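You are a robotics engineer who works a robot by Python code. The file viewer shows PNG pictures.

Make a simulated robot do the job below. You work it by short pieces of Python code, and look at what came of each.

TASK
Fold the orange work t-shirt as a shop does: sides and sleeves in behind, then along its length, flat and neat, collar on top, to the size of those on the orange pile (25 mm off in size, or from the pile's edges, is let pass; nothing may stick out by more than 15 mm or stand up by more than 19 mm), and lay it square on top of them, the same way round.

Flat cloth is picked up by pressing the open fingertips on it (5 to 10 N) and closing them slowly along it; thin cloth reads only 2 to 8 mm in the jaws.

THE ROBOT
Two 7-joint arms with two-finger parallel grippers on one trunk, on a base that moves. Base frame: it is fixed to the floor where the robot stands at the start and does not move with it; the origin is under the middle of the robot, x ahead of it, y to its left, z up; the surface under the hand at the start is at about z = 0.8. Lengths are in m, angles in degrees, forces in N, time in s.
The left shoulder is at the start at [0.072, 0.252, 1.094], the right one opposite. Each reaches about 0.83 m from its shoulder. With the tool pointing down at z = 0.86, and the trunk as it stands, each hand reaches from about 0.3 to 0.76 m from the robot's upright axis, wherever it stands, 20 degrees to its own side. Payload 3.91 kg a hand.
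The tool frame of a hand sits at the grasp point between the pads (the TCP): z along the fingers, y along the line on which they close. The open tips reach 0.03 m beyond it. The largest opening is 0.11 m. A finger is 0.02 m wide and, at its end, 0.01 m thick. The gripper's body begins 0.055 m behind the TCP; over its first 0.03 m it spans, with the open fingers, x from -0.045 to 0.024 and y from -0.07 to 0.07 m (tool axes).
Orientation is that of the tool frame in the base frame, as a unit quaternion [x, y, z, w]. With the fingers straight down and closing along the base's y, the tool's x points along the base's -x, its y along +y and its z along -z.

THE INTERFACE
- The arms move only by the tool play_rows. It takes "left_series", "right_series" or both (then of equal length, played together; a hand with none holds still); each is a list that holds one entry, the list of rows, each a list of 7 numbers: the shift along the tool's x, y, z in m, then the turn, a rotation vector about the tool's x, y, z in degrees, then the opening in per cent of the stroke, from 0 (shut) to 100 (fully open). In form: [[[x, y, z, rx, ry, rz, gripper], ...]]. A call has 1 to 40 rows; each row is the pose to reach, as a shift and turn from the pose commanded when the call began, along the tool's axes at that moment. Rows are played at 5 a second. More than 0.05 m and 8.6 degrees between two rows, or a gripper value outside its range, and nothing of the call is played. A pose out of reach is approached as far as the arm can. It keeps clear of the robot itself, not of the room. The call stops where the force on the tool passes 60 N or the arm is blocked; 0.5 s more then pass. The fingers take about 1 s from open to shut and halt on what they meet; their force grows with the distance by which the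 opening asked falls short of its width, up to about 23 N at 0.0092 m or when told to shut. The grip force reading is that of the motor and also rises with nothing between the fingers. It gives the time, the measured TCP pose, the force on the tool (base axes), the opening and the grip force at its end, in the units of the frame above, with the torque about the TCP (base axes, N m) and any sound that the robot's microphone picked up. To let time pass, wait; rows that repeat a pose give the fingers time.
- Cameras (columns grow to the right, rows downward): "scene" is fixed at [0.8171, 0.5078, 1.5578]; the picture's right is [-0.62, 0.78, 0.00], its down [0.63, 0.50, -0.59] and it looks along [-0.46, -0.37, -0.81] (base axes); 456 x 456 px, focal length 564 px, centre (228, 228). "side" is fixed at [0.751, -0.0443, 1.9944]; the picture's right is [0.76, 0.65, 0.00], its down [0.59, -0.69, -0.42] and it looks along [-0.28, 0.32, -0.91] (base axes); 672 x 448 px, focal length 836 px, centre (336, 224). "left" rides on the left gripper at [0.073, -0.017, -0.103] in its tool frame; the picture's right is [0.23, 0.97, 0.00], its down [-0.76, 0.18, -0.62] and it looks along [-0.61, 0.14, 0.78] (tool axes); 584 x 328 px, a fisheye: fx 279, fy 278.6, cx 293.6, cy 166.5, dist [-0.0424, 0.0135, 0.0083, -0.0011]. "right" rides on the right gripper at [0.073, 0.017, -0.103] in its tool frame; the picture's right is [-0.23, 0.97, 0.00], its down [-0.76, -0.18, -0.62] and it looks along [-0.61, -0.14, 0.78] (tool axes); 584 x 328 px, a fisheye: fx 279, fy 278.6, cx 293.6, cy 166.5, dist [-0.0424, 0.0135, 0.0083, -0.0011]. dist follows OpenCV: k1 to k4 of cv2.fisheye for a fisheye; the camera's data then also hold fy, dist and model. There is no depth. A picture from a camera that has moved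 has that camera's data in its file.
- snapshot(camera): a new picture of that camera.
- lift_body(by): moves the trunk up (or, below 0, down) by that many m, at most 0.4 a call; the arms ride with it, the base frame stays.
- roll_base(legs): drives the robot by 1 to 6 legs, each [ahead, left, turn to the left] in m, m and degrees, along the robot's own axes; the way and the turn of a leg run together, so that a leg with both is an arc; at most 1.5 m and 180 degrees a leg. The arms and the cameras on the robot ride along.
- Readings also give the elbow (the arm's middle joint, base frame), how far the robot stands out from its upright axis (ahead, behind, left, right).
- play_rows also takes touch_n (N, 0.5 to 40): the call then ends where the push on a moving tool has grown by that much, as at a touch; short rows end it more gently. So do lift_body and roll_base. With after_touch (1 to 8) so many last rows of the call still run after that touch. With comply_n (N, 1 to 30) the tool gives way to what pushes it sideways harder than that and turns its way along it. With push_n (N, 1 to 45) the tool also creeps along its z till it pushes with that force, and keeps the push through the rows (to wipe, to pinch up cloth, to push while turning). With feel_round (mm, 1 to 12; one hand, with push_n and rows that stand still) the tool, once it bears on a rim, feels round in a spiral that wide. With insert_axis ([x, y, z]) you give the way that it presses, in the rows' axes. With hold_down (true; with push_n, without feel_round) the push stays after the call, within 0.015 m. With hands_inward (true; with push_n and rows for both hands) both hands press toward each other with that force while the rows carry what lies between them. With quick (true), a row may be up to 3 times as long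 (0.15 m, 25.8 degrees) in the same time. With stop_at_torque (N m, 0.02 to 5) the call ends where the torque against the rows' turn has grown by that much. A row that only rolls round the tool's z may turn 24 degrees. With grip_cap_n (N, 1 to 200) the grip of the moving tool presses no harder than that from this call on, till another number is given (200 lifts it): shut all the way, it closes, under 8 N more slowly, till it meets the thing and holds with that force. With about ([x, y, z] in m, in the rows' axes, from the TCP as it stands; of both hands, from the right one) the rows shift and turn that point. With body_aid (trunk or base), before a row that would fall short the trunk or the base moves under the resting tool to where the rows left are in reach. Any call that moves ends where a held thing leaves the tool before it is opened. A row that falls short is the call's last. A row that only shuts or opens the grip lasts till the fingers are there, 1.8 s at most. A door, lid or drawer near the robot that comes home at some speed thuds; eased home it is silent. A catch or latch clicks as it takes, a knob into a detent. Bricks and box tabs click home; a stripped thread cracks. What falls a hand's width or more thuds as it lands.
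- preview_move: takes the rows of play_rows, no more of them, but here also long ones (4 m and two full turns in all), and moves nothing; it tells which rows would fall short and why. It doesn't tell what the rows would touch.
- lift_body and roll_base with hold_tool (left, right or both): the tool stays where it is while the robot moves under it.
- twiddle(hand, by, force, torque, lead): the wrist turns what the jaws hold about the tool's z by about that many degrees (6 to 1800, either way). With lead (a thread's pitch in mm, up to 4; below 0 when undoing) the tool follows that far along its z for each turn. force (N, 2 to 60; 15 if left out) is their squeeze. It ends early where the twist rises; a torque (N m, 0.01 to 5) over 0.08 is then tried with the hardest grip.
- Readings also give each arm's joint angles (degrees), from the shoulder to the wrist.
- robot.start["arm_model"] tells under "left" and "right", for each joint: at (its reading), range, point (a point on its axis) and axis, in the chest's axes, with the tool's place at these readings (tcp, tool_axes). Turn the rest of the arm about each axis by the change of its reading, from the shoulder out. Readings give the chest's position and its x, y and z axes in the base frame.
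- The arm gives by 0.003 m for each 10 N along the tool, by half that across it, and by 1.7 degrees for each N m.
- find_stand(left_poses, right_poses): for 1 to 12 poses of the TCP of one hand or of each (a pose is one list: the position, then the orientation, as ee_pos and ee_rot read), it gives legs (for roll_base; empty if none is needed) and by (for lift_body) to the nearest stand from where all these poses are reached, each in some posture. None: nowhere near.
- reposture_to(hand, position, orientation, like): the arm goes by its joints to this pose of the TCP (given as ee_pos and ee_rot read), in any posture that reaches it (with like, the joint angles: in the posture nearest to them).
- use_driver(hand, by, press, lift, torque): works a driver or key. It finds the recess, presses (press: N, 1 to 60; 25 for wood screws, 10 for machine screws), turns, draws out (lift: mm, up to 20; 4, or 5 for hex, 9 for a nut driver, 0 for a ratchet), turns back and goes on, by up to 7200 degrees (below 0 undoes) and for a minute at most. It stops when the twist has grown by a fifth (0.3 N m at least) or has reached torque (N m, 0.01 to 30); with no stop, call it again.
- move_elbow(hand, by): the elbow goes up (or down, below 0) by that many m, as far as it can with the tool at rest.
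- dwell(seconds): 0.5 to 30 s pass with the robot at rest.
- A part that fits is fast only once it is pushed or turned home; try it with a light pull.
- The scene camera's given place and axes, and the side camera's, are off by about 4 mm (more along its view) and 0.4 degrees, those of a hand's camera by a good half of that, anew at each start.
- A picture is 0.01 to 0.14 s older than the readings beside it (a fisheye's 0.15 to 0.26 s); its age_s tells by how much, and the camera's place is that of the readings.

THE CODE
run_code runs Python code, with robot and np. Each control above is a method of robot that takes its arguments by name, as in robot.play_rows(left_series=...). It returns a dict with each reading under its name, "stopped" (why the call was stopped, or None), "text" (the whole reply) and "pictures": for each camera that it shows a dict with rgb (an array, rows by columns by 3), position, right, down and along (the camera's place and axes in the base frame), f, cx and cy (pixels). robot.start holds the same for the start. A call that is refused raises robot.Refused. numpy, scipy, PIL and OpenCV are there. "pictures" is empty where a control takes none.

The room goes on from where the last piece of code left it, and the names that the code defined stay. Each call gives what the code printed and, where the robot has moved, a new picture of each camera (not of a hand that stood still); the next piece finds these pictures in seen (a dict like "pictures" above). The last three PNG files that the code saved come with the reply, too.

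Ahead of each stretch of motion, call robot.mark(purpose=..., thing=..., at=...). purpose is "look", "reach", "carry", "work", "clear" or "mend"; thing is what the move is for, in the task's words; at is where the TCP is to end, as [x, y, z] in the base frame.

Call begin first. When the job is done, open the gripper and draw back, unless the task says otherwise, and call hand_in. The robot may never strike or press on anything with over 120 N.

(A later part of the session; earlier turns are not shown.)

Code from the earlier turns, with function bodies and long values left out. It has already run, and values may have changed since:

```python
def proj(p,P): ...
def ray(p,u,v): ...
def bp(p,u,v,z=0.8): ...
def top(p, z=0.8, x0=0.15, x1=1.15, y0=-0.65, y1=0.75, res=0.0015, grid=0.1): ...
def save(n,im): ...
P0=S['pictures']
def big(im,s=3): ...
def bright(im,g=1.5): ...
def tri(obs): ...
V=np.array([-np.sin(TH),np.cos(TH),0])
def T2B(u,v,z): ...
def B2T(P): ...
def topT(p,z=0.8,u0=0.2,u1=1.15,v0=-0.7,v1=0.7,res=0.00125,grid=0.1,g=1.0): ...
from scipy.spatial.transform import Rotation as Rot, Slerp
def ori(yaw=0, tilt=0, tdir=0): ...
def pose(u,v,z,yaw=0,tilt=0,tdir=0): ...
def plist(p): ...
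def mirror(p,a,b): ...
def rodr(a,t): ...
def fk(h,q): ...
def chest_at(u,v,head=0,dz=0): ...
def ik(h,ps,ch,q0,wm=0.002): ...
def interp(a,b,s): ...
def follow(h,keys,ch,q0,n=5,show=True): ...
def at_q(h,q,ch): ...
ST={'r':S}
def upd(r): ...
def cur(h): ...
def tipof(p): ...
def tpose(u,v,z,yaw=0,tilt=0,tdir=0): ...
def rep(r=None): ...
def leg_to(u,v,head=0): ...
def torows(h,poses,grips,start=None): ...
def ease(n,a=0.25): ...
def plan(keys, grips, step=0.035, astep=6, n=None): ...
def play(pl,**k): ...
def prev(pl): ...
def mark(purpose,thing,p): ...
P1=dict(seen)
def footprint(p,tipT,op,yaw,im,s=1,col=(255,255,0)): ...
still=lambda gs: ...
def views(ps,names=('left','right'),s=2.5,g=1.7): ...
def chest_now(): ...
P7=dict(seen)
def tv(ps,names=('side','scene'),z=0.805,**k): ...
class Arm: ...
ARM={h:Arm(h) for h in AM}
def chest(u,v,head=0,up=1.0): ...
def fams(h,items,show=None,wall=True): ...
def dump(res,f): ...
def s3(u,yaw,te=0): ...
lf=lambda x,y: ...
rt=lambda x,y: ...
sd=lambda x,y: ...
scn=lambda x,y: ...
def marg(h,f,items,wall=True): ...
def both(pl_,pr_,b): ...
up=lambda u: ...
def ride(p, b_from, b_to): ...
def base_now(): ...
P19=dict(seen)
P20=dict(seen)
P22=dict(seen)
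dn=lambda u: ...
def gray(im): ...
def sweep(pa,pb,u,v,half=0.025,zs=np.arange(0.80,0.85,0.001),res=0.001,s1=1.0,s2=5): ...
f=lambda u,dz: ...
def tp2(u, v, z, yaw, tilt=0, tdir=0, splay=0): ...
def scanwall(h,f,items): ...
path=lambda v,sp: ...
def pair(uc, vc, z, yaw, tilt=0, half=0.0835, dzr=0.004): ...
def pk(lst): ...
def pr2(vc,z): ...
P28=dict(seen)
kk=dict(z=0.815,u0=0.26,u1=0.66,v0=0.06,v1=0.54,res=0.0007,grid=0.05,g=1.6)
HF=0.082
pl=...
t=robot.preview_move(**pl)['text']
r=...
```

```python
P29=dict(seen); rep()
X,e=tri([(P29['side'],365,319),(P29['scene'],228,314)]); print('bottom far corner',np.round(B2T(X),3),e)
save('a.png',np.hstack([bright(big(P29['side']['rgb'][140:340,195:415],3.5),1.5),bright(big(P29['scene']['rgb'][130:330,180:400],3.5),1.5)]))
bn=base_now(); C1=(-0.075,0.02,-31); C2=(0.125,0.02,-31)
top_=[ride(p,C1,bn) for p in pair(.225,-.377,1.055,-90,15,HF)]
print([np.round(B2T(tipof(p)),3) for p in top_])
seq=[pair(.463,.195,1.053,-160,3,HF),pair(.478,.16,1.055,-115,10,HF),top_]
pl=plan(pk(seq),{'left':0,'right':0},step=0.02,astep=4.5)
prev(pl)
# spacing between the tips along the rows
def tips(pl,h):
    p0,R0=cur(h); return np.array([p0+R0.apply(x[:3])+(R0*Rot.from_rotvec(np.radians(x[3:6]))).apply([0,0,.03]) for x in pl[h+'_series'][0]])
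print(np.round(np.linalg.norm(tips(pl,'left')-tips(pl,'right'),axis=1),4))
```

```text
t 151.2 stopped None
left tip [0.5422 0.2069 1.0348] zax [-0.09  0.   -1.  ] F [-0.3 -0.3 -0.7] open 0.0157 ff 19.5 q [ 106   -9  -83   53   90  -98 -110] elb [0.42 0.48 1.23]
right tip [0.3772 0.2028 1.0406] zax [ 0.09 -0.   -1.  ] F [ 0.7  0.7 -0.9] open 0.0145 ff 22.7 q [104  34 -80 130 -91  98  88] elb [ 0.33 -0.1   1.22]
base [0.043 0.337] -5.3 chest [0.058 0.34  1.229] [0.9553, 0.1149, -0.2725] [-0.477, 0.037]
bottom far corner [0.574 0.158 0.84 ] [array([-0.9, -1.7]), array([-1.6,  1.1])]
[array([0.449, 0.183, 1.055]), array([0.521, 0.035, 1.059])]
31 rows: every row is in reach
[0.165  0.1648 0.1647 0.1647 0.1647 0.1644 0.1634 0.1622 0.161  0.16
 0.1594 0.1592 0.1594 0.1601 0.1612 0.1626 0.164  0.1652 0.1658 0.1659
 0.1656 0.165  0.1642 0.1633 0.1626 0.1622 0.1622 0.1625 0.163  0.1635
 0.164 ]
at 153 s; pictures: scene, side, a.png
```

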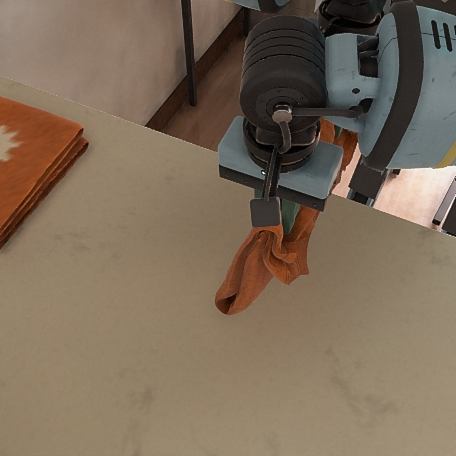

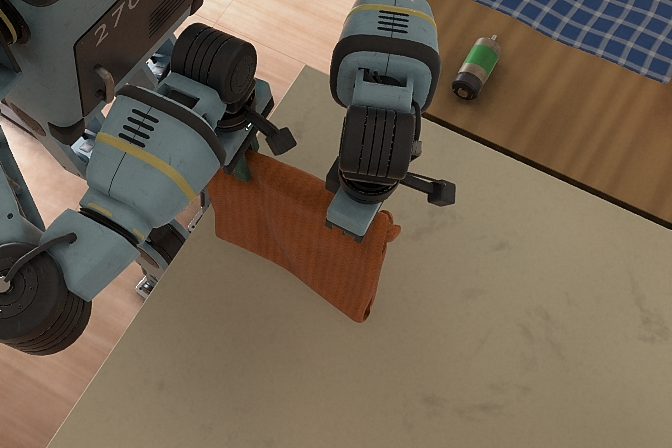

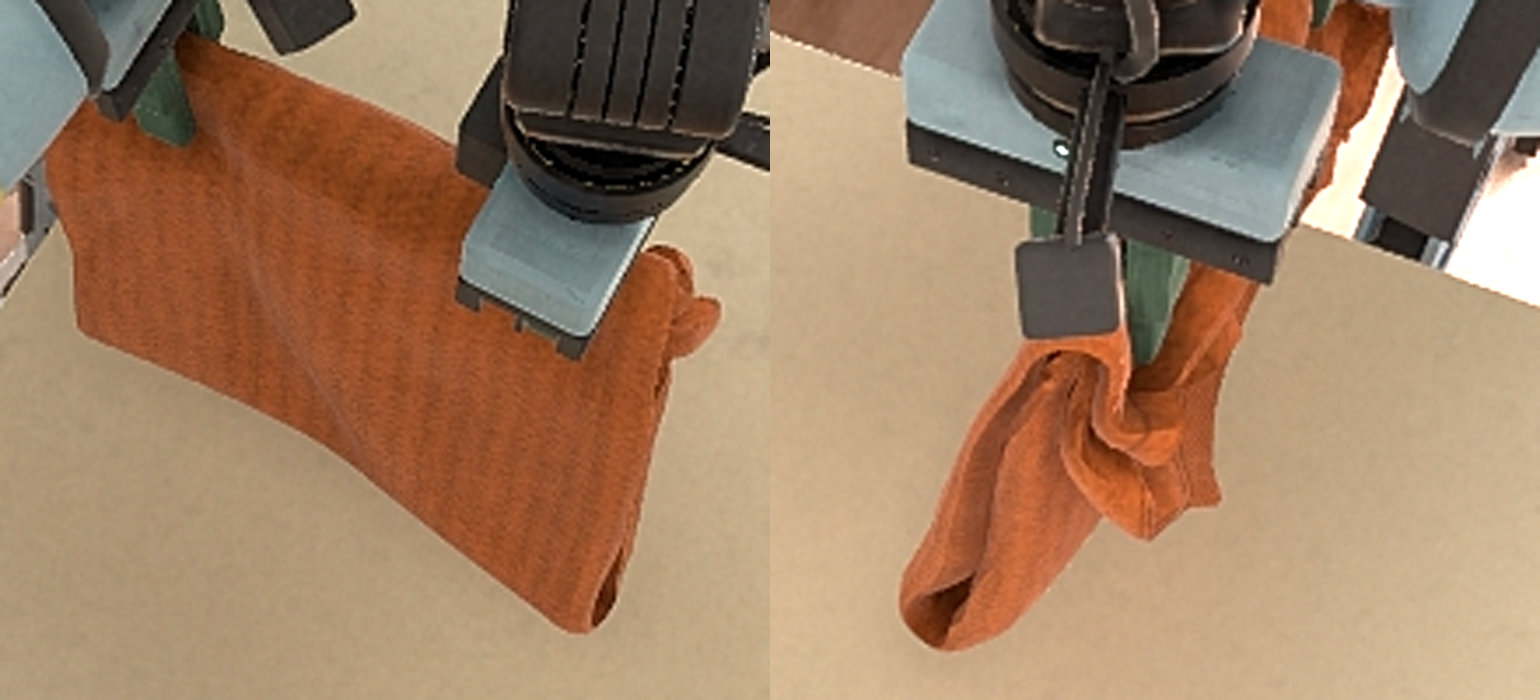

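```python
mid=B2T((tipof(top_[0])+tipof(top_[1]))/2); yawT=-90+(bn[2]-C1[2])
seq=[]
for s in np.linspace(0,1,8)[1:-1]:
    seq.append(pair(.4597+(mid[0]-.4597)*s,.205+(mid[1]-.205)*s,1.04+.015*min(1,2*s),-178+(yawT+178)*s,15*s,HF))
seq.append(top_)
pl=plan(pk(seq),{'left':0,'right':0},step=0.02,astep=5)
print(np.round(np.linalg.norm(tips(pl,'left')-tips(pl,'right'),axis=1),4))
t=robot.preview_move(**pl)['text']; print(t,len(pl['left_series'][0]))
if 'every row' in t:
    r=play(pl)
    e=ride((np.array(r['right_elbow']),Rot.identity()),base_now(),C1)[0]; print('right elbow at C1',np.round(B2T(e),3))
```

```text
[0.1649 0.1647 0.1644 0.1641 0.164  0.1641 0.1642 0.1642 0.164  0.1637
 0.1637 0.1639 0.1642 0.1642 0.164  0.1641 0.1641 0.1641 0.1641 0.1641
 0.1642 0.1642 0.1639 0.1636 0.1636 0.1637 0.1639 0.164 ]
every row is in reach 28
t 158.7 stopped None
left tip [0.4503 0.1834 1.0544] zax [ 0.27  0.03 -0.96] F [ 1.  -1.7 -1.5] open 0.0151 ff 18.7 q [ 107   -8  -84   87   76 -100   33] elb [0.42 0.48 1.23]
right tip [0.5212 0.0356 1.0575] zax [ 0.19  0.19 -0.96] F [-1.1  2.  -0.8] open 0.0139 ff 21.2 q [101  56 -76 105 -90  85 -73] elb [ 0.24 -0.19  1.21]
base [0.043 0.337] -5.3 chest [0.058 0.34  1.229] [0.9556, 0.1149, -0.2714] [-0.477, 0.037]
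right elbow at C1 [-0.128 -0.54   1.213]
at 159 s; pictures: scene, right, left, side
```

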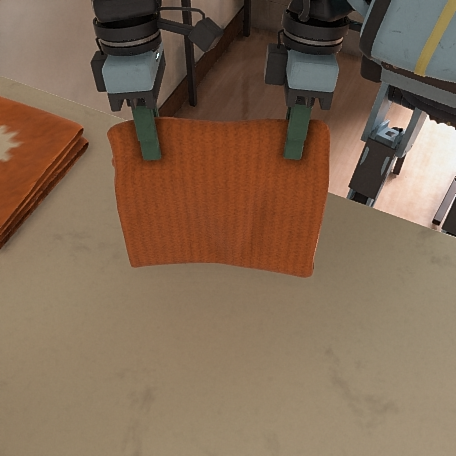

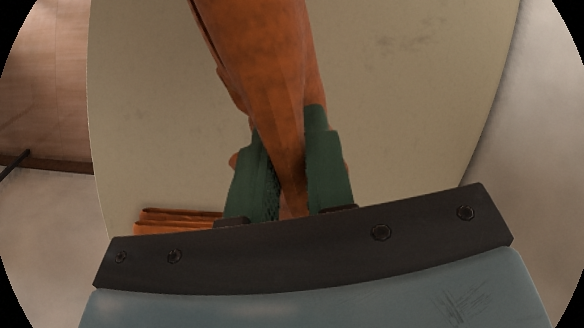

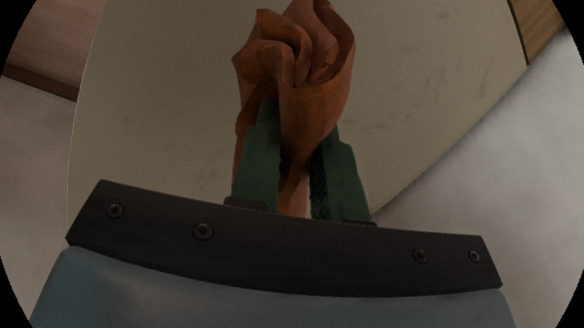

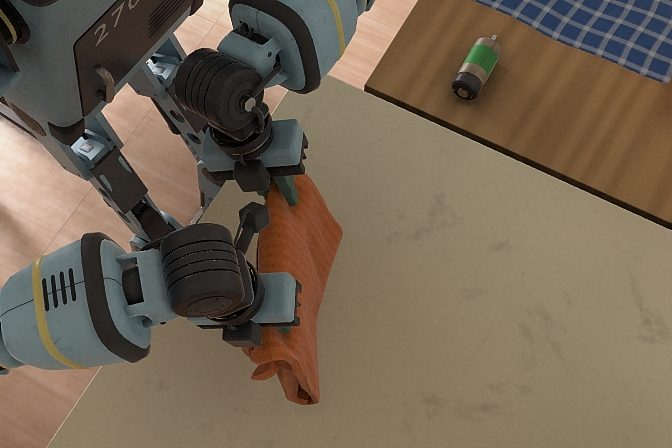

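```python
P30=dict(seen)
for ps,ch in [(pair(.225,-.377,1.055,-90,15,HF)[1],chest(*C1)),(pair(.225,-.377,.97,-90,10,HF)[1],chest(*C1))]:
    Q,E=ARM['right'].sols(ps,ch,36); m=ARM['right'].margin(Q)
    for q,e,mm in zip(Q[:36],E[:36],m[:36]):
        if mm>-5: print(np.round(q).astype(int),np.round(e,3),int(mm))
    print()
# wall from the pictures: the table's right edge meets it
print([np.round(B2T(bp(P0['right'],*px,0.80)),3) for px in [(33,73),(135,200)]],[np.round(B2T(bp(P1['right'],*px,0.80)),3) for px in [(95,238)]])
```

```text
[ 154  -21  152  105   64   54 -175] [ 0.073 -0.242  1.445] -4
[ 154   38 -152  105  -52   45  -87] [-0.107 -0.483  1.41 ] -4
[ 149   45 -141  105  -62   52  -81] [-0.12  -0.505  1.378] 5
[ 141   50 -129  105  -70   59  -77] [-0.129 -0.522  1.342] 18
[ 130   54 -114  105  -77   67  -75] [-0.133 -0.535  1.303] 32
[117  56 -97 105 -83  75 -73] [-0.133 -0.542  1.263] 38
[103  56 -79 105 -89  83 -73] [-0.129 -0.544  1.222] 31
[ 91  53 -62 105 -94  91 -73] [-0.121 -0.54   1.182] 23
[  81   49  -48  105 -100  100  -74] [-0.108 -0.53   1.144] 15
[  73   43  -36  105 -106  108  -76] [-0.092 -0.515  1.11 ] 7
[  68   37  -27  105 -113  115  -79] [-0.073 -0.496  1.079] 0

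[ 141   37 -148  102  -60   43  -83] [-0.069 -0.499  1.361] 0
[ 135   43 -137  102  -70   50  -78] [-0.085 -0.517  1.33 ] 9
[ 127   48 -125  102  -77   58  -75] [-0.099 -0.53   1.295] 21
[ 116   52 -110  102  -84   66  -74] [-0.108 -0.539  1.257] 36
[104  53 -94 102 -90  74 -73] [-0.114 -0.541  1.218] 41
[ 92  53 -78 102 -96  82 -74] [-0.116 -0.538  1.178] 33
[  81   50  -62  102 -102   90  -75] [-0.113 -0.53   1.139] 25
[  71   46  -49  102 -108   98  -77] [-0.107 -0.516  1.102] 17
[  64   41  -37  102 -114  105  -80] [-0.096 -0.497  1.068] 9
[  59   34  -27  102 -122  112  -84] [-0.082 -0.475  1.039] 2
[  56   27  -19  102 -130  119  -89] [-0.065 -0.448  1.015] -3

[array([ 0.27 , -0.619,  0.8  ]), array([ 0.666, -0.618,  0.8  ])] [array([ 1.058, -0.641,  0.8  ])]
at 159 s; pictures: none, as the robot has not moved
```

```python
for C2 in [(0.105,0.04,-32),(0.115,0.04,-32),(0.115,0.05,-33),(0.11,0.035,-33),(0.115,0.04,-30)]:
    ch=chest(*C2)
    seq=[pair(.435,-.377,1.055,-90,15,HF),pair(.435,-.377,.97,-90,10,HF),pair(.49,-.377,.91,-90,5,HF),pair(.555,-.377,.87,-90,0,HF),pair(.555,-.377,.87,-90,-8,HF),pair(.63,-.377,.87,-90,15,HF)]
    print(C2,scanwall('left',1,[(p[0],ch) for p in seq])[0],scanwall('right',0,[(p[1],ch) for p in seq]))
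```

```text
(0.105, 0.04, -32) [16, 17, 20, 19, 17, 18] ([43, 44, 43, 21, -99, -99], [-0.52, -0.51, -0.48, -0.37, 0, 0])
(0.115, 0.04, -32) [15, 16, 20, 20, 18, 19] ([43, 44, 44, 31, -99, -99], [-0.52, -0.52, -0.48, -0.4, 0, 0])
(0.115, 0.05, -33) [14, 16, 19, 19, 17, 18] ([43, 44, 43, 21, -99, -99], [-0.51, -0.5, -0.47, -0.37, 0, 0])
(0.11, 0.035, -33) [17, 19, 22, 22, 21, 22] ([42, 43, 43, 24, -99, -99], [-0.52, -0.52, -0.48, -0.38, 0, 0])
(0.115, 0.04, -30) [13, 14, 17, 16, 14, 15] ([40, 43, 42, 38, -99, 21], [-0.52, -0.52, -0.49, -0.42, 0, -0.37])
at 159 s; pictures: none, as the robot has not moved
```

```python
C1=(-0.095,0.04,-32)
print(np.round(B2T(ride((np.array(ST['r']['right_elbow']),Rot.identity()),base_now(),C1)[0]),3))
mark('carry','orange work t-shirt',pair(.55,-.377,.87,-90,0,HF)[0])
r=upd(robot.roll_base(legs=[leg_to(*C1)])); rep(r); print(r['stands out'])
```

```text
[-0.157 -0.519  1.213]
t 164.0 stopped None
left tip [ 0.2023 -0.2817  1.0544] zax [ 0.25 -0.09 -0.96] F [ 0.1 -1.5 -1. ] open 0.0151 ff 18.5 q [ 107   -8  -84   87   76 -100   34] elb [0.3  0.   1.23]
right tip [ 0.2    -0.4455  1.0585] zax [ 0.26  0.09 -0.96] F [ 0.5  1.8 -0.4] open 0.0139 ff 21.4 q [101  56 -76 105 -90  85 -74] elb [-0.15 -0.52  1.21]
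base [-0.093  0.038] -31.6 chest [-0.08   0.033  1.229] [0.9076, -0.3202, -0.2716] [-0.477, 0.037]
[0.55, 0.28, 0.32, 0.59]
at 164 s; pictures: scene, right, left, side
```

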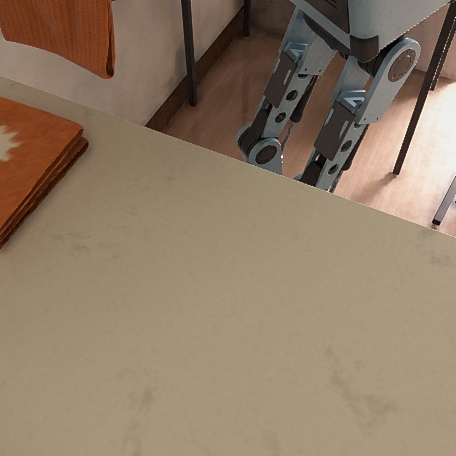

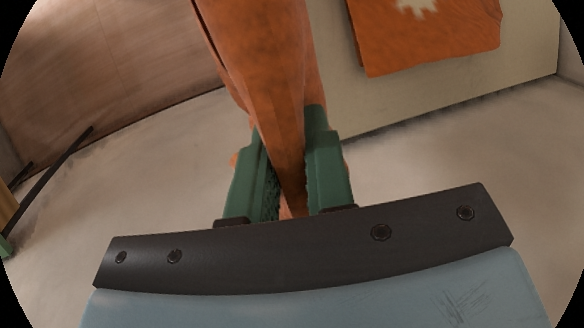

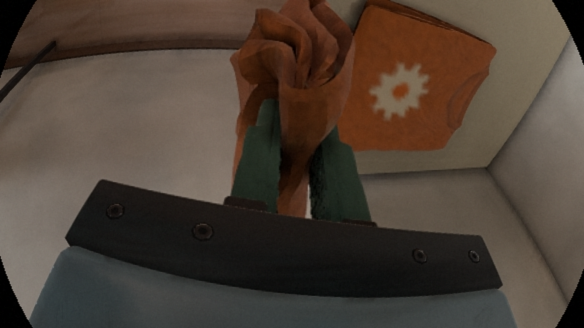

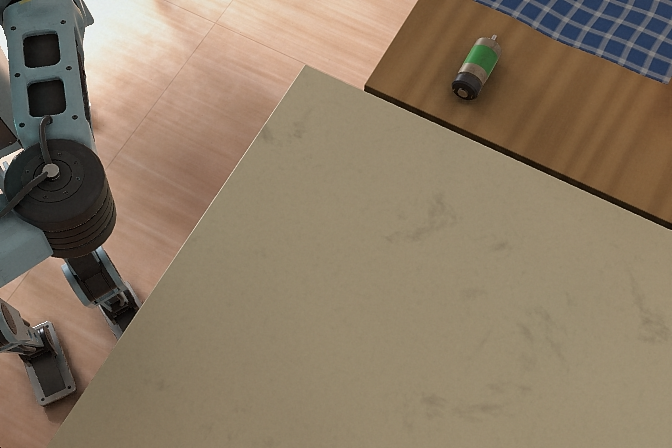

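```python
P31=dict(seen)
kk=dict(z=0.833,u0=0.28,u1=0.74,v0=-0.57,v1=-0.19,res=0.0008,grid=0.05,g=1.9)
save('b.png',np.hstack([topT(P31[k],**kk) for k in ('left','right','scene')]))
obs=[(P31['left'],400,91.5),(P0['right'],139.2,90.7),(P20['left'],463,196.5),(P7['right'],89,247),(P29['left'],541,165),(P22['left'],507,166),(P19['right'],530,172)]
X,e=tri(obs); print('gear centre',np.round(B2T(X),4),e)
```

```text
gear centre [ 0.4726 -0.3721  0.8295] [array([-0.1,  4. ]), array([4.2, 3. ]), array([-1.7,  1.9]), array([ 4. , -1.2]), array([-3.6,  2.6]), array([-2.9,  3.7]), array([ 0.9, -4. ])]
at 164 s; pictures: b.png
```

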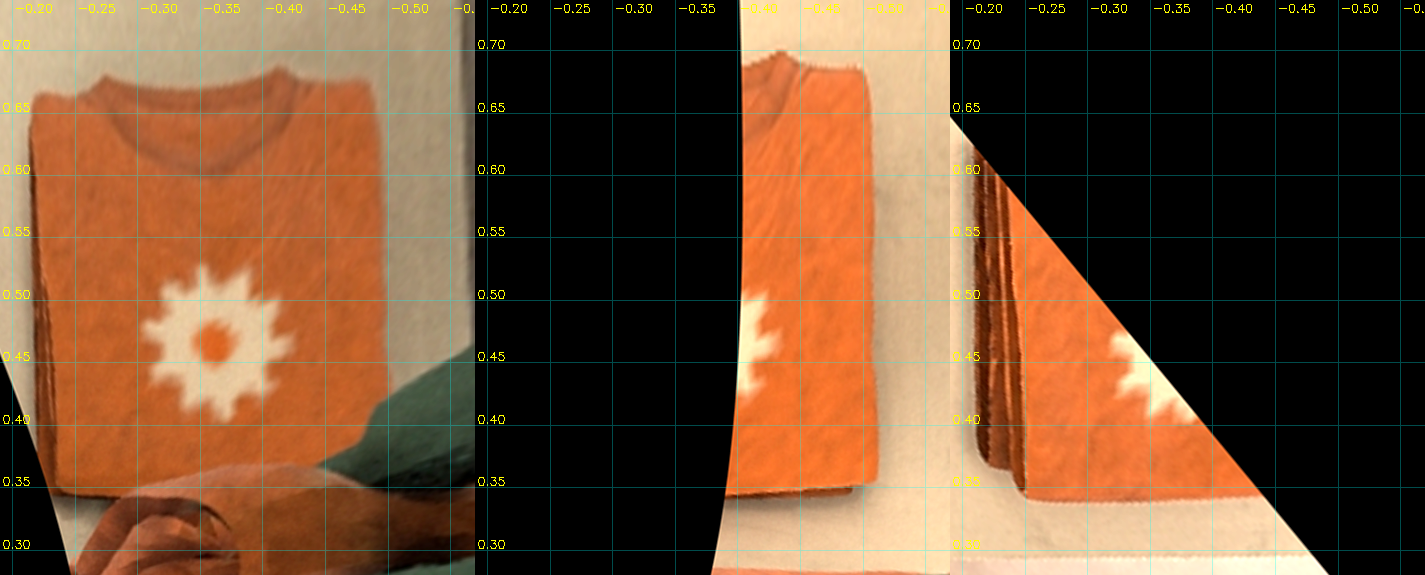

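```python
VC=-0.372
pl=plan(pk([pair(.208,VC,.972,-89.5,10,HF)]),{'left':0,'right':0},step=0.018)
t=robot.preview_move(**pl)['text']; print(t)
if 'every row' in t:
    r=play(pl)
    print('elbow v',B2T(r['right_elbow'])[1])
    if B2T(r['right_elbow'])[1]>-0.535:
        bn=base_now()
        r=upd(robot.roll_base(legs=[leg_to(bn[0]+0.20,bn[1]+0.002,bn[2])])); rep(r)
```

```text
every row is in reach
t 166.2 stopped None
left tip [ 0.2066 -0.2901  0.9714] zax [ 0.18 -0.08 -0.98] F [-0.  -1.9 -1.1] open 0.0151 ff 18.8 q [ 98  -8 -88  83  71 -93  31] elb [0.3  0.   1.18]
right tip [ 0.2087 -0.4543  0.9758] zax [ 0.18  0.09 -0.98] F [ 0.5  1.8 -0.8] open 0.0139 ff 21.7 q [ 94  52 -79  99 -94  81 -77] elb [-0.14 -0.52  1.18]
base [-0.093  0.038] -31.6 chest [-0.081  0.032  1.229] [0.9077, -0.3203, -0.2712] [-0.477, 0.037]
elbow v -0.5176290926696293
t 168.8 stopped None
left tip [ 0.407  -0.2835  0.9722] zax [ 0.18 -0.08 -0.98] F [-0.4 -1.5 -0.9] open 0.0151 ff 18.8 q [ 98  -8 -88  83  71 -93  31] elb [0.5  0.01 1.18]
right tip [ 0.4103 -0.4474  0.9761] zax [ 0.18  0.09 -0.98] F [ 0.1  1.8 -0.6] open 0.0139 ff 21.8 q [ 94  52 -79  99 -94  81 -77] elb [ 0.07 -0.51  1.18]
base [0.108 0.044] -30.9 chest [0.116 0.036 1.229] [0.9109, -0.3113, -0.2709] [-0.477, 0.037]
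at 169 s; pictures: scene, right, left, side
```

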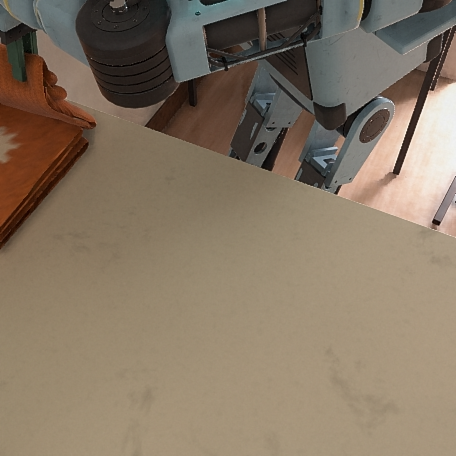

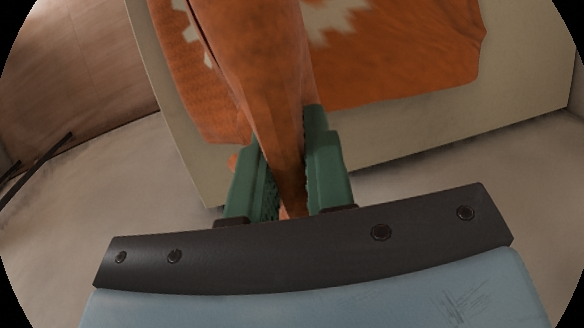

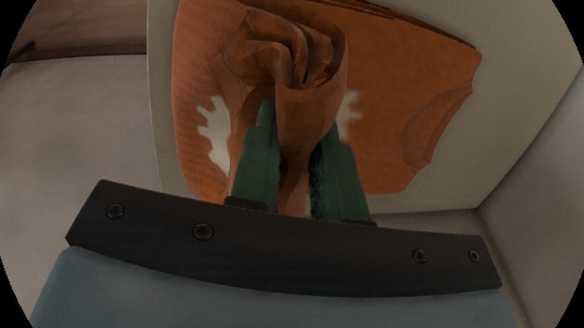

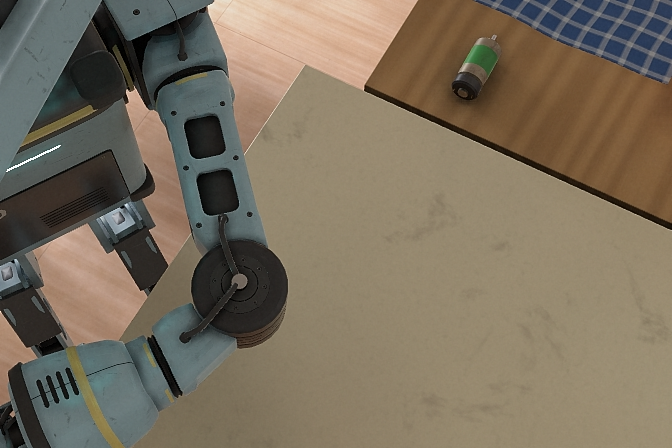

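```python
P32=dict(seen)
save('a.png',np.hstack([bright(big(P32['scene']['rgb'][20:200,0:140],5),1.7),bright(big(P31['scene']['rgb'][20:200,0:140],5),1.7)]))
kk=dict(z=0.845,u0=0.24,u1=0.74,v0=-0.57,v1=-0.19,res=0.0008,grid=0.05,g=2.0)
save('b.png',np.hstack([topT(P32[k],**kk) for k in ('left','right','scene')]))
```

```text
at 169 s; pictures: a.png, b.png
```

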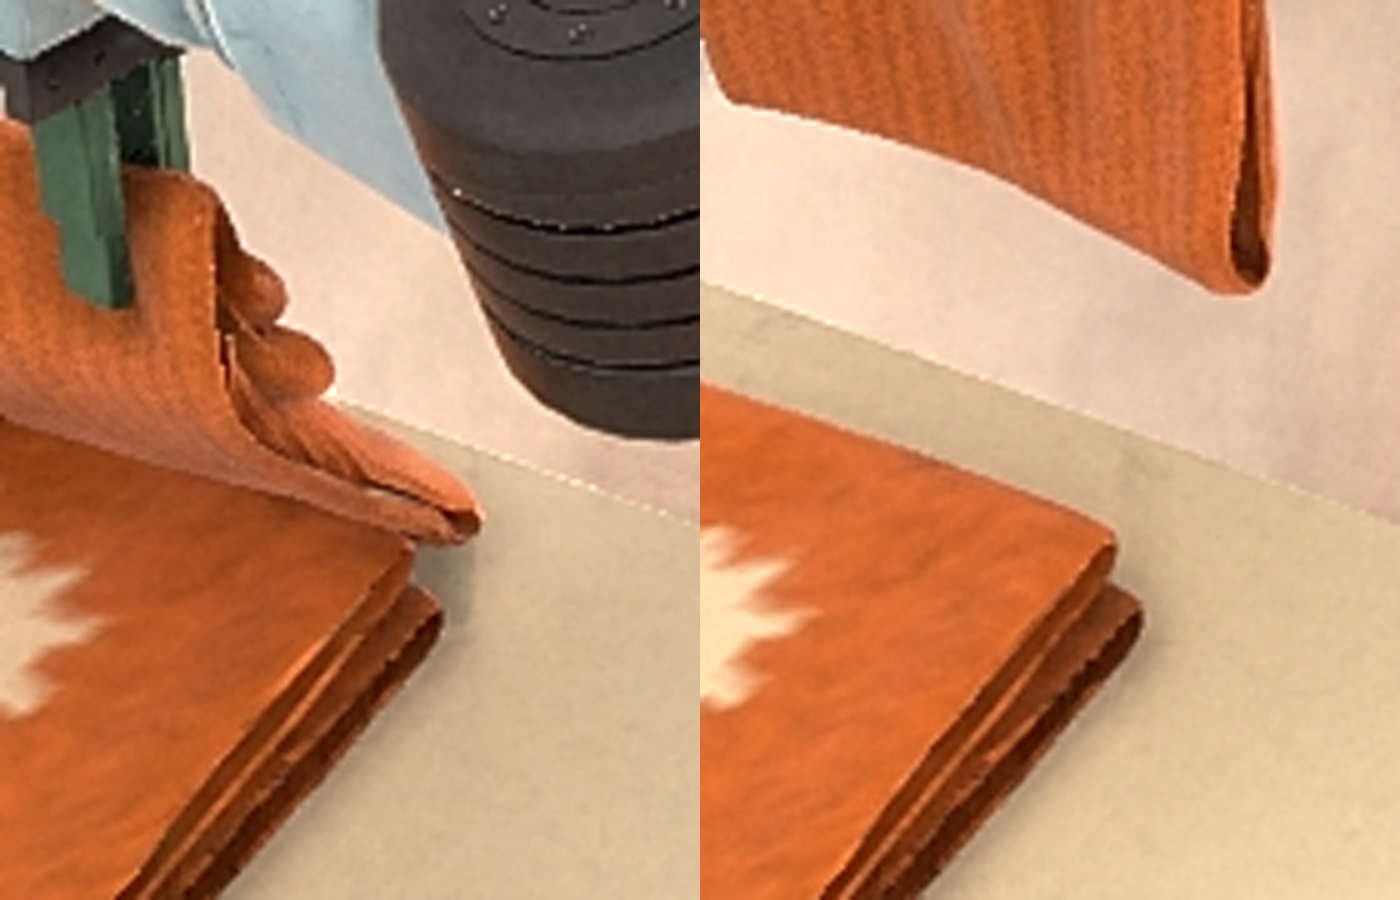

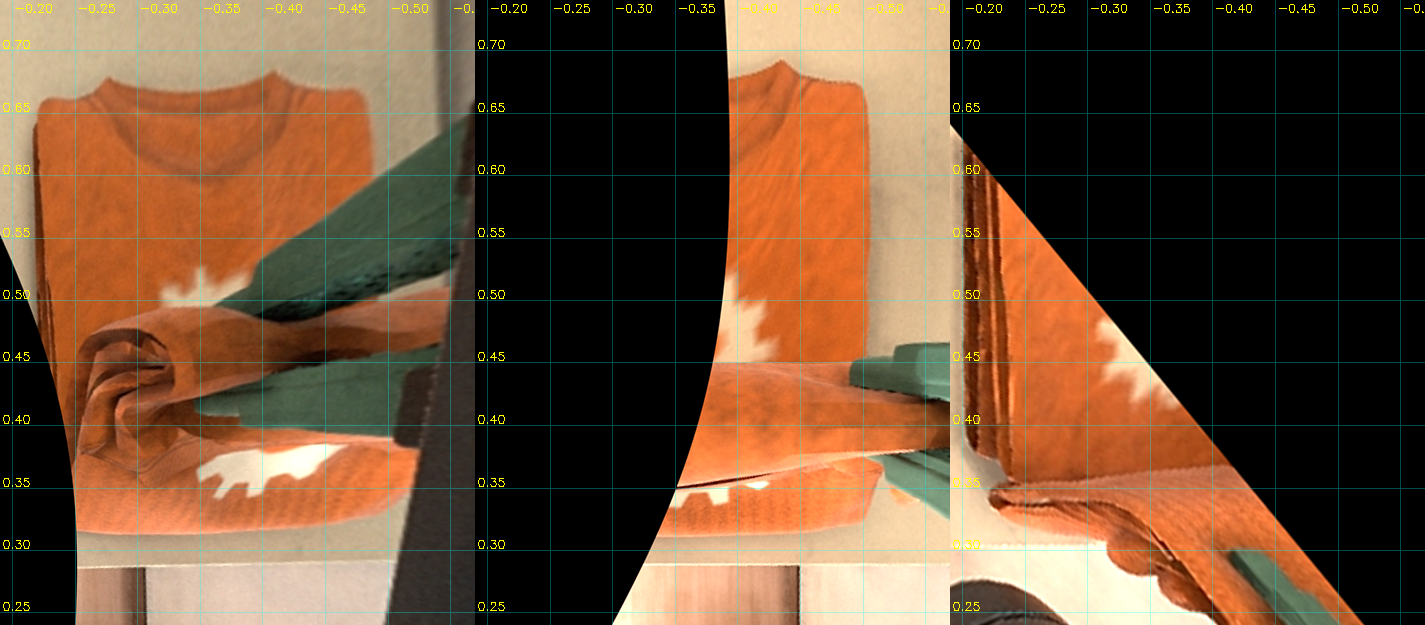

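```python
seq=[pair(.452,-.381,.952,-89.3,7,HF),pair(.488,-.378,.912,-89,2,HF),pair(.520,-.375,.874,-89,-6,HF)]
pl=plan(pk(seq),{'left':0,'right':0},step=0.014)
t=robot.preview_move(**pl)['text']; print(t,len(pl['left_series'][0]))
if 'every row' in t: r=play(pl)
```

```text
every row is in reach 14
t 172.1 stopped None
left tip [ 0.5181 -0.2929  0.8736] zax [-0.1  -0.09 -0.99] F [-0.6 -0.9 -0.1] open 0.0154 ff 19.2 q [ 88  -5 -83  53  77 -80  -1] elb [0.5  0.03 1.12]
right tip [ 0.5213 -0.4564  0.8781] zax [-0.11  0.08 -0.99] F [-0.1  0.8  0.8] open 0.0139 ff 20.9 q [ 92  15 -85  38 -95  87 -99] elb [ 0.25 -0.4   1.15]
base [0.108 0.044] -30.9 chest [0.116 0.036 1.229] [0.9108, -0.3114, -0.271] [-0.477, 0.037]
at 173 s; pictures: scene, right, left, side
```

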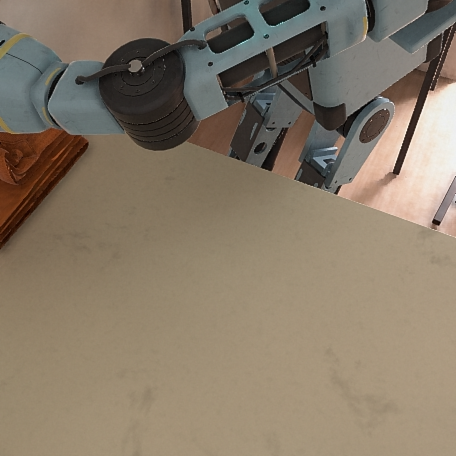

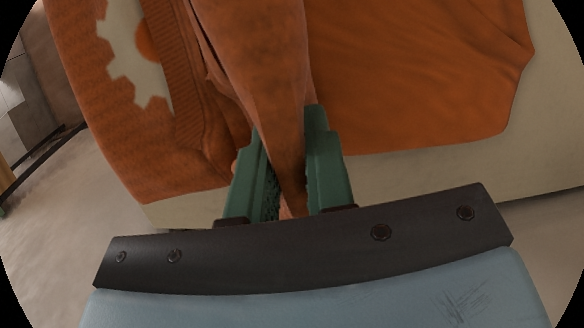

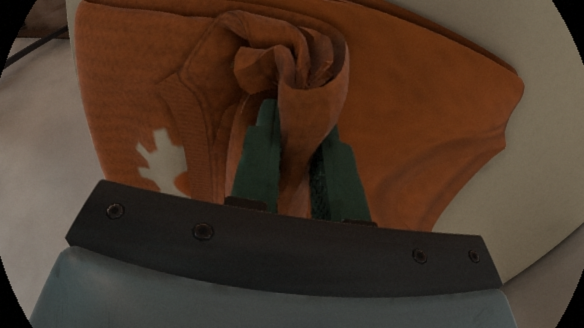

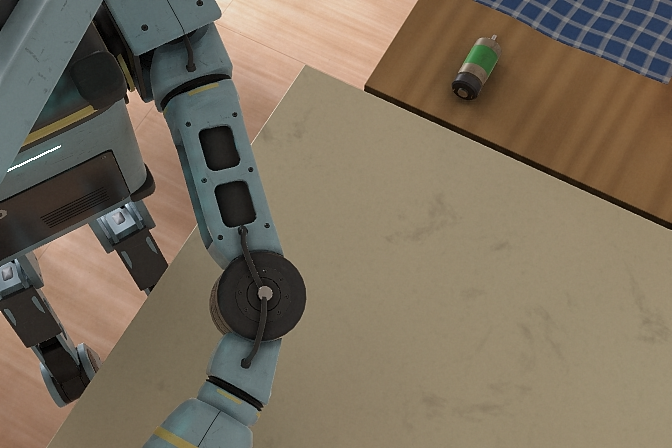

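```python
P33=dict(seen)
out=[]
for z in (0.833,0.85):
    kk=dict(z=z,u0=0.28,u1=0.74,v0=-0.57,v1=-0.19,res=0.0008,grid=0.05,g=2.1)
    out.append(np.hstack([topT(P33[k],**kk) for k in ('left','right','scene')]))
save('b.png',np.vstack(out))
save('a.png',np.hstack([bright(big(P33['scene']['rgb'][100:260,0:120],5),2.0),bright(big(P33['left']['rgb'][0:200,50:250],4),2.2)]))
```

```text
at 173 s; pictures: b.png, a.png
```

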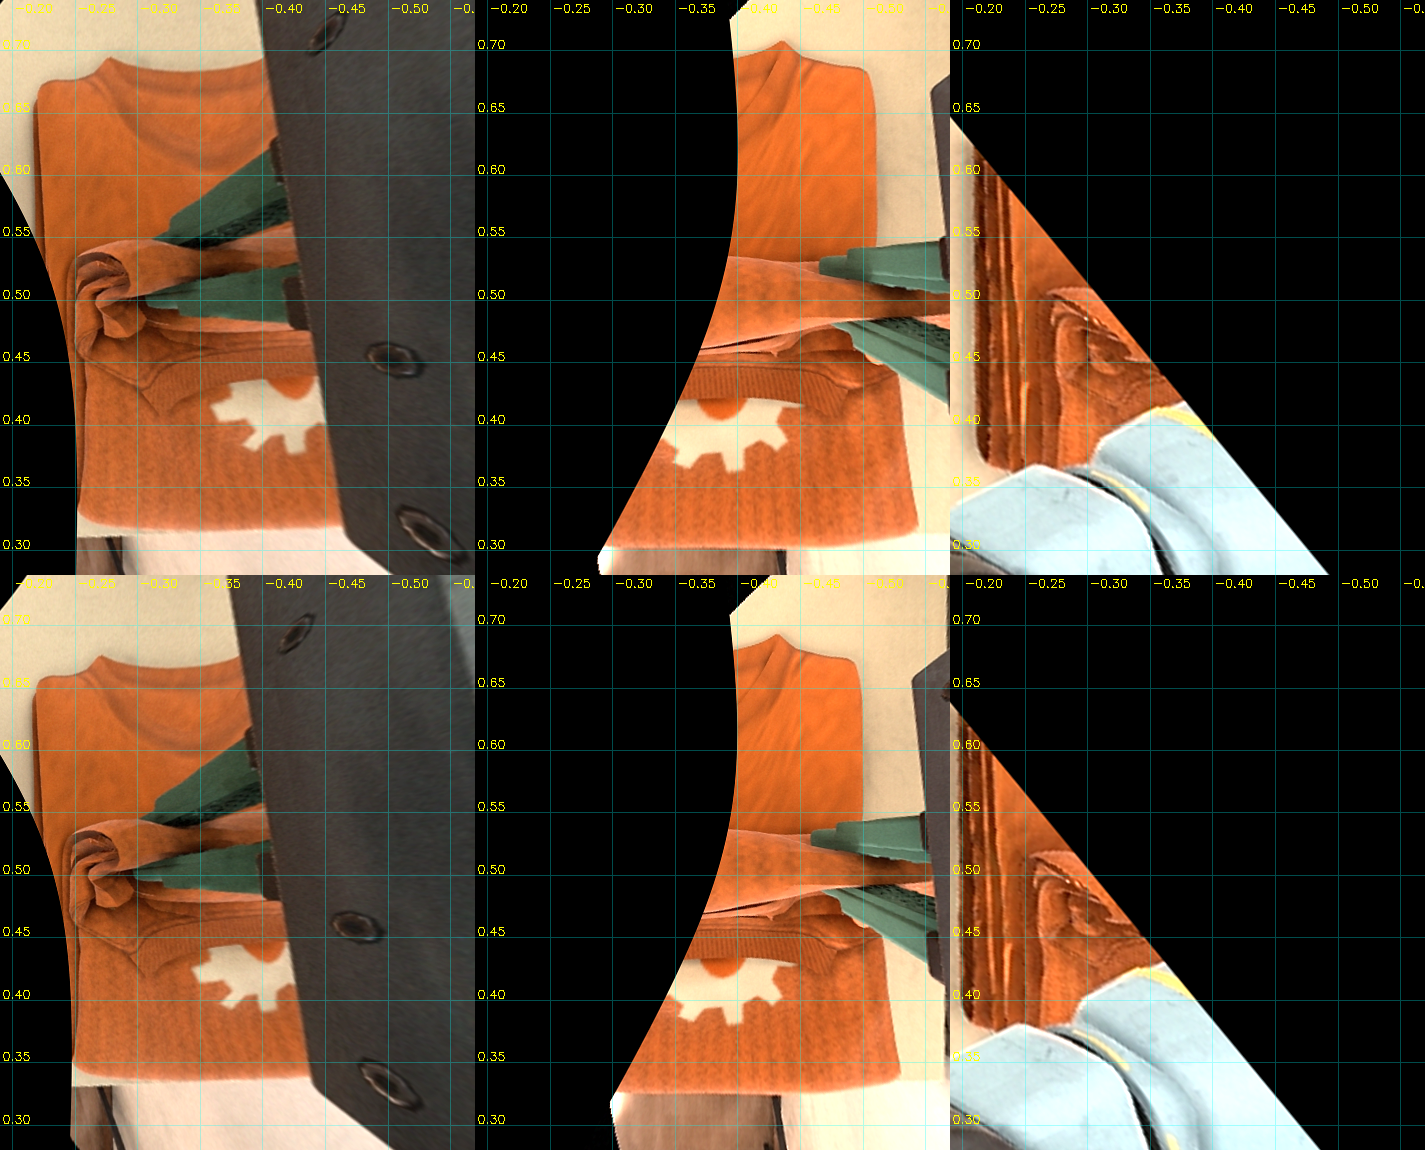

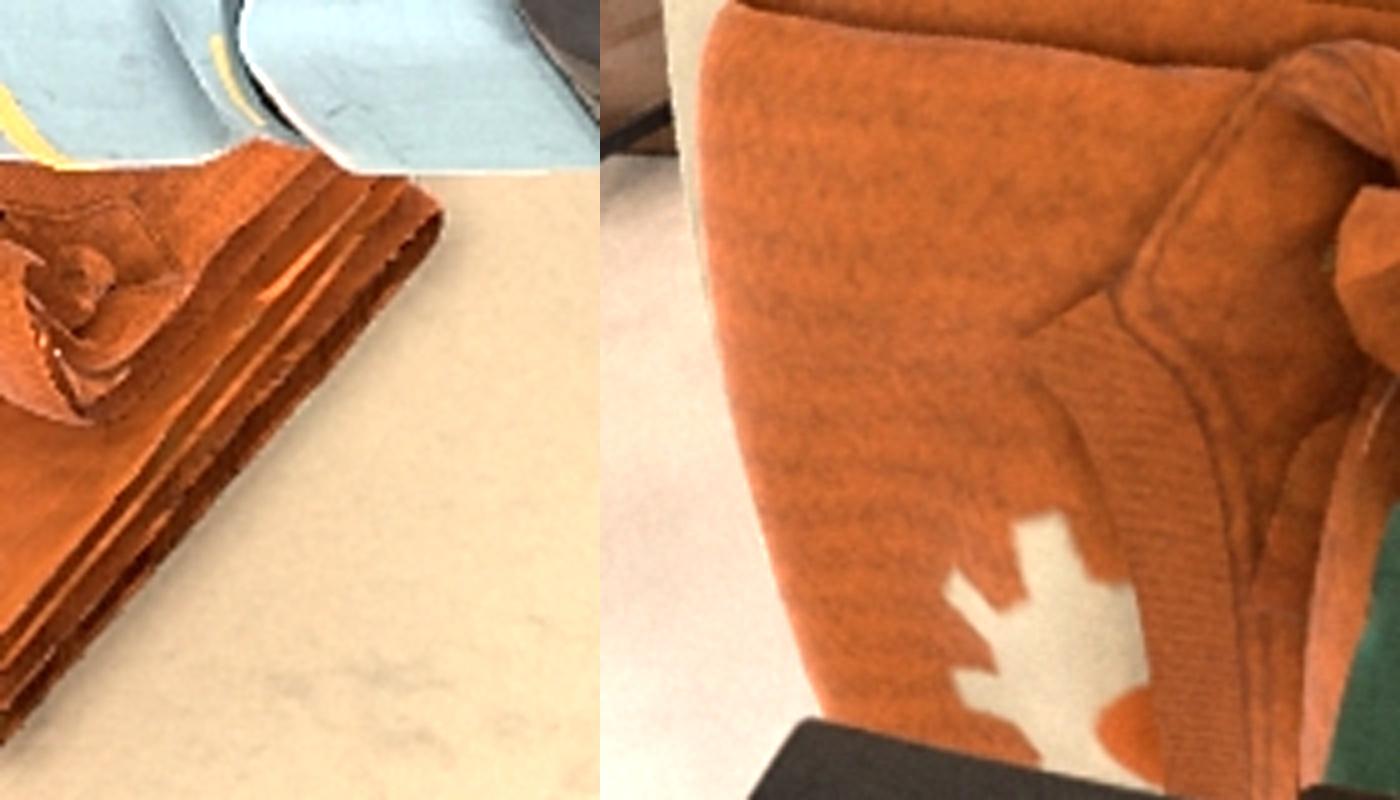

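```python
pl=plan(pk([pair(.532,-.367,.873,-89,-6,HF)]),{'left':0,'right':0},n=3)
t=robot.preview_move(**pl)['text']; print(t)
if 'every row' in t: r=play(pl)
P34={k:robot.snapshot(camera=k)['pictures'][k] for k in ('left','right')}
kk=dict(z=0.853,u0=0.28,u1=0.74,v0=-0.57,v1=-0.19,res=0.0008,grid=0.05,g=2.0)
save('b.png',np.hstack([topT(P34[k],**kk) for k in ('left','right')]))
```

```text
every row is in reach
t 178.0 stopped None
left tip [ 0.5312 -0.2857  0.8733] zax [-0.1  -0.09 -0.99] F [-1.1 -1.3 -0.5] open 0.0154 ff 19.3 q [ 88  -3 -83  53  77 -81  -3] elb [0.51 0.04 1.12]
right tip [ 0.5338 -0.4487  0.8766] zax [-0.11  0.09 -0.99] F [-0.2  0.4  0.8] open 0.0139 ff 21.4 q [  93   10  -85   30  -95   87 -102] elb [ 0.27 -0.38  1.15]
base [0.108 0.044] -30.9 chest [0.117 0.037 1.229] [0.9108, -0.3114, -0.2711] [-0.477, 0.037]
at 180 s; pictures: scene, right, left, side, b.png
```

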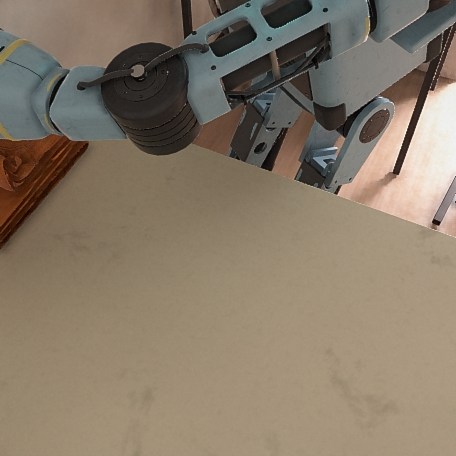

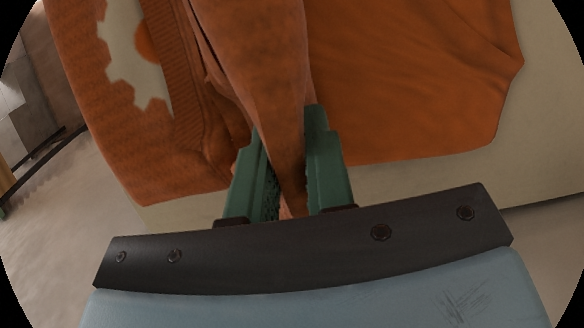

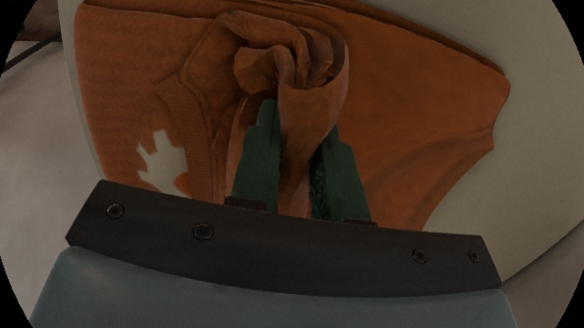

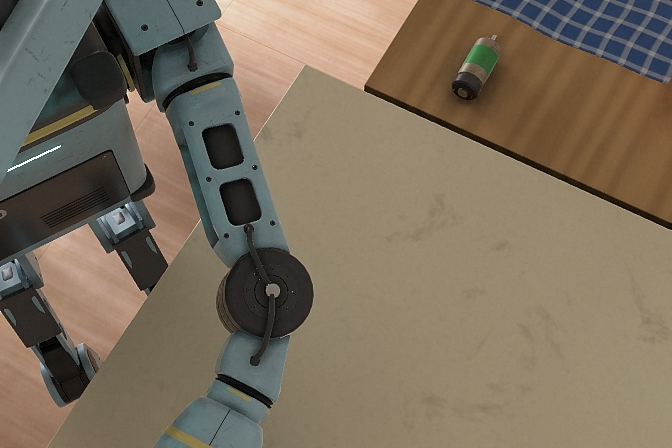

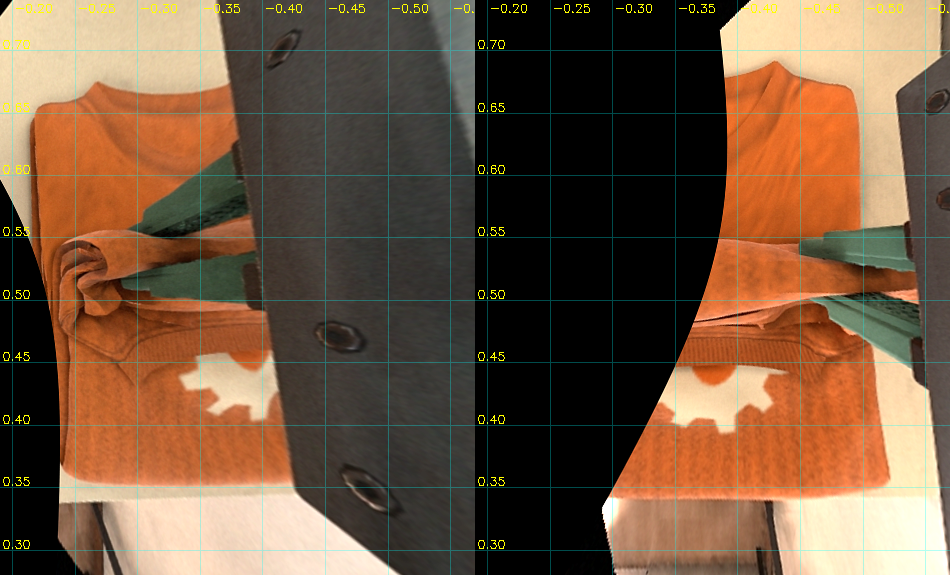

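```python
mark('clear','orange work t-shirt',pair(.55,-.367,.93,-89,6,HF)[0])
pl=plan(pk([pair(.556,-.367,.880,-89,5,HF),pair(.556,-.367,.90,-89,6,HF),pair(.54,-.367,.935,-89,6,HF)]),{'left':0,'right':0},n=10)
for h in ['left','right']:
    for i,g in enumerate([22,32,44,56,64,70,70,70,70,70]): pl[h+'_series'][0][i][6]=g
t=robot.preview_move(**pl)['text']; print(t)
if 'every row' in t: r=play(pl)
```

```text
every row is in reach
t 184.0 stopped None
left tip [ 0.5393 -0.2844  0.9348] zax [ 0.1  -0.08 -0.99] F [-0.1 -0.3 -0.2] open 0.0774 ff 0.1 q [ 95  -1 -86  65  72 -85   8] elb [0.52 0.04 1.16]
right tip [ 0.5418 -0.4497  0.9388] zax [ 0.1   0.09 -0.99] F [0.6 0.2 0.1] open 0.0774 ff 0.1 q [ 96  24 -82  57 -95  82 -90] elb [ 0.21 -0.44  1.17]
base [0.108 0.044] -30.9 chest [0.117 0.037 1.229] [0.9107, -0.3113, -0.2716] [-0.477, 0.037]
at 184 s; pictures: scene, right, left, side
```

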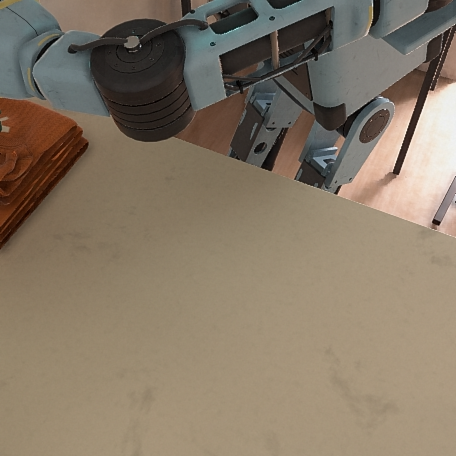

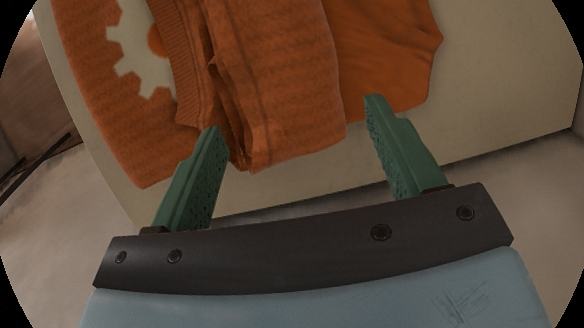

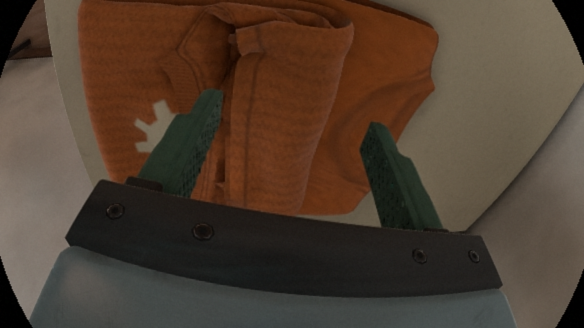

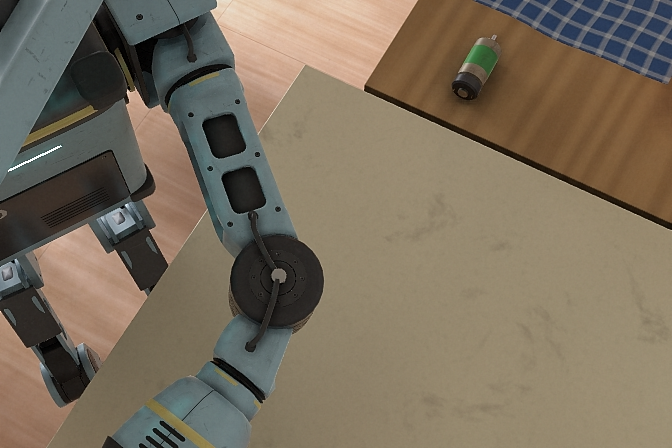

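```python
P35=dict(seen)
kk=dict(z=0.86,u0=0.28,u1=0.74,v0=-0.57,v1=-0.19,res=0.0008,grid=0.05,g=2.0)
save('b.png',np.hstack([topT(P35[k],**kk) for k in ('left','right','scene')]))
save('a.png',np.hstack([bright(big(P35['scene']['rgb'][85:255,0:110],5),2.0),bright(big(P35['left']['rgb'][0:170,140:370],5),2.2)]))
zs=np.arange(0.835,0.89,0.001)
for k,pts in {'left':[(.40,-.28),(.39,-.33),(.42,-.35),(.40,-.38),(.38,-.30)],'right':[(.41,-.39),(.40,-.43),(.39,-.47),(.42,-.42)]}.items():
    for u,v in pts: print(k,u,v,sweep(P34[k],P35[k],u,v,half=0.018,zs=zs,s1=1.5,s2=6))
for u,v in [(.62,-.3),(.64,-.28),(.64,-.33)]: print('pile left',sweep(P34['left'],P35['left'],u,v,half=0.02,zs=np.arange(.815,.86,.001),s1=2,s2=8))
for u,v in [(.66,-.44)]: print('pile right',sweep(P34['right'],P35['right'],u,v,half=0.025,zs=np.arange(.815,.86,.001),s1=2,s2=8))
```

```text
left 0.4 -0.28 (np.float64(0.863), 0.81)
left 0.39 -0.33 (np.float64(0.873), 0.72)
left 0.42 -0.35 (np.float64(0.854), 0.93)
left 0.4 -0.38 (np.float64(0.861), 0.88)
left 0.38 -0.3 (np.float64(0.864), 0.94)
right 0.41 -0.39 (np.float64(0.867), 0.89)
right 0.4 -0.43 (np.float64(0.857), 0.96)
right 0.39 -0.47 (np.float64(0.874), 0.86)
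right 0.42 -0.42 (np.float64(0.859), 0.95)
pile left (np.float64(0.833), 0.95)
pile left (np.float64(0.829), 0.96)
pile left (np.float64(0.815), 0.43)
pile right (np.float64(0.829), 0.97)
at 184 s; pictures: b.png, a.png
```

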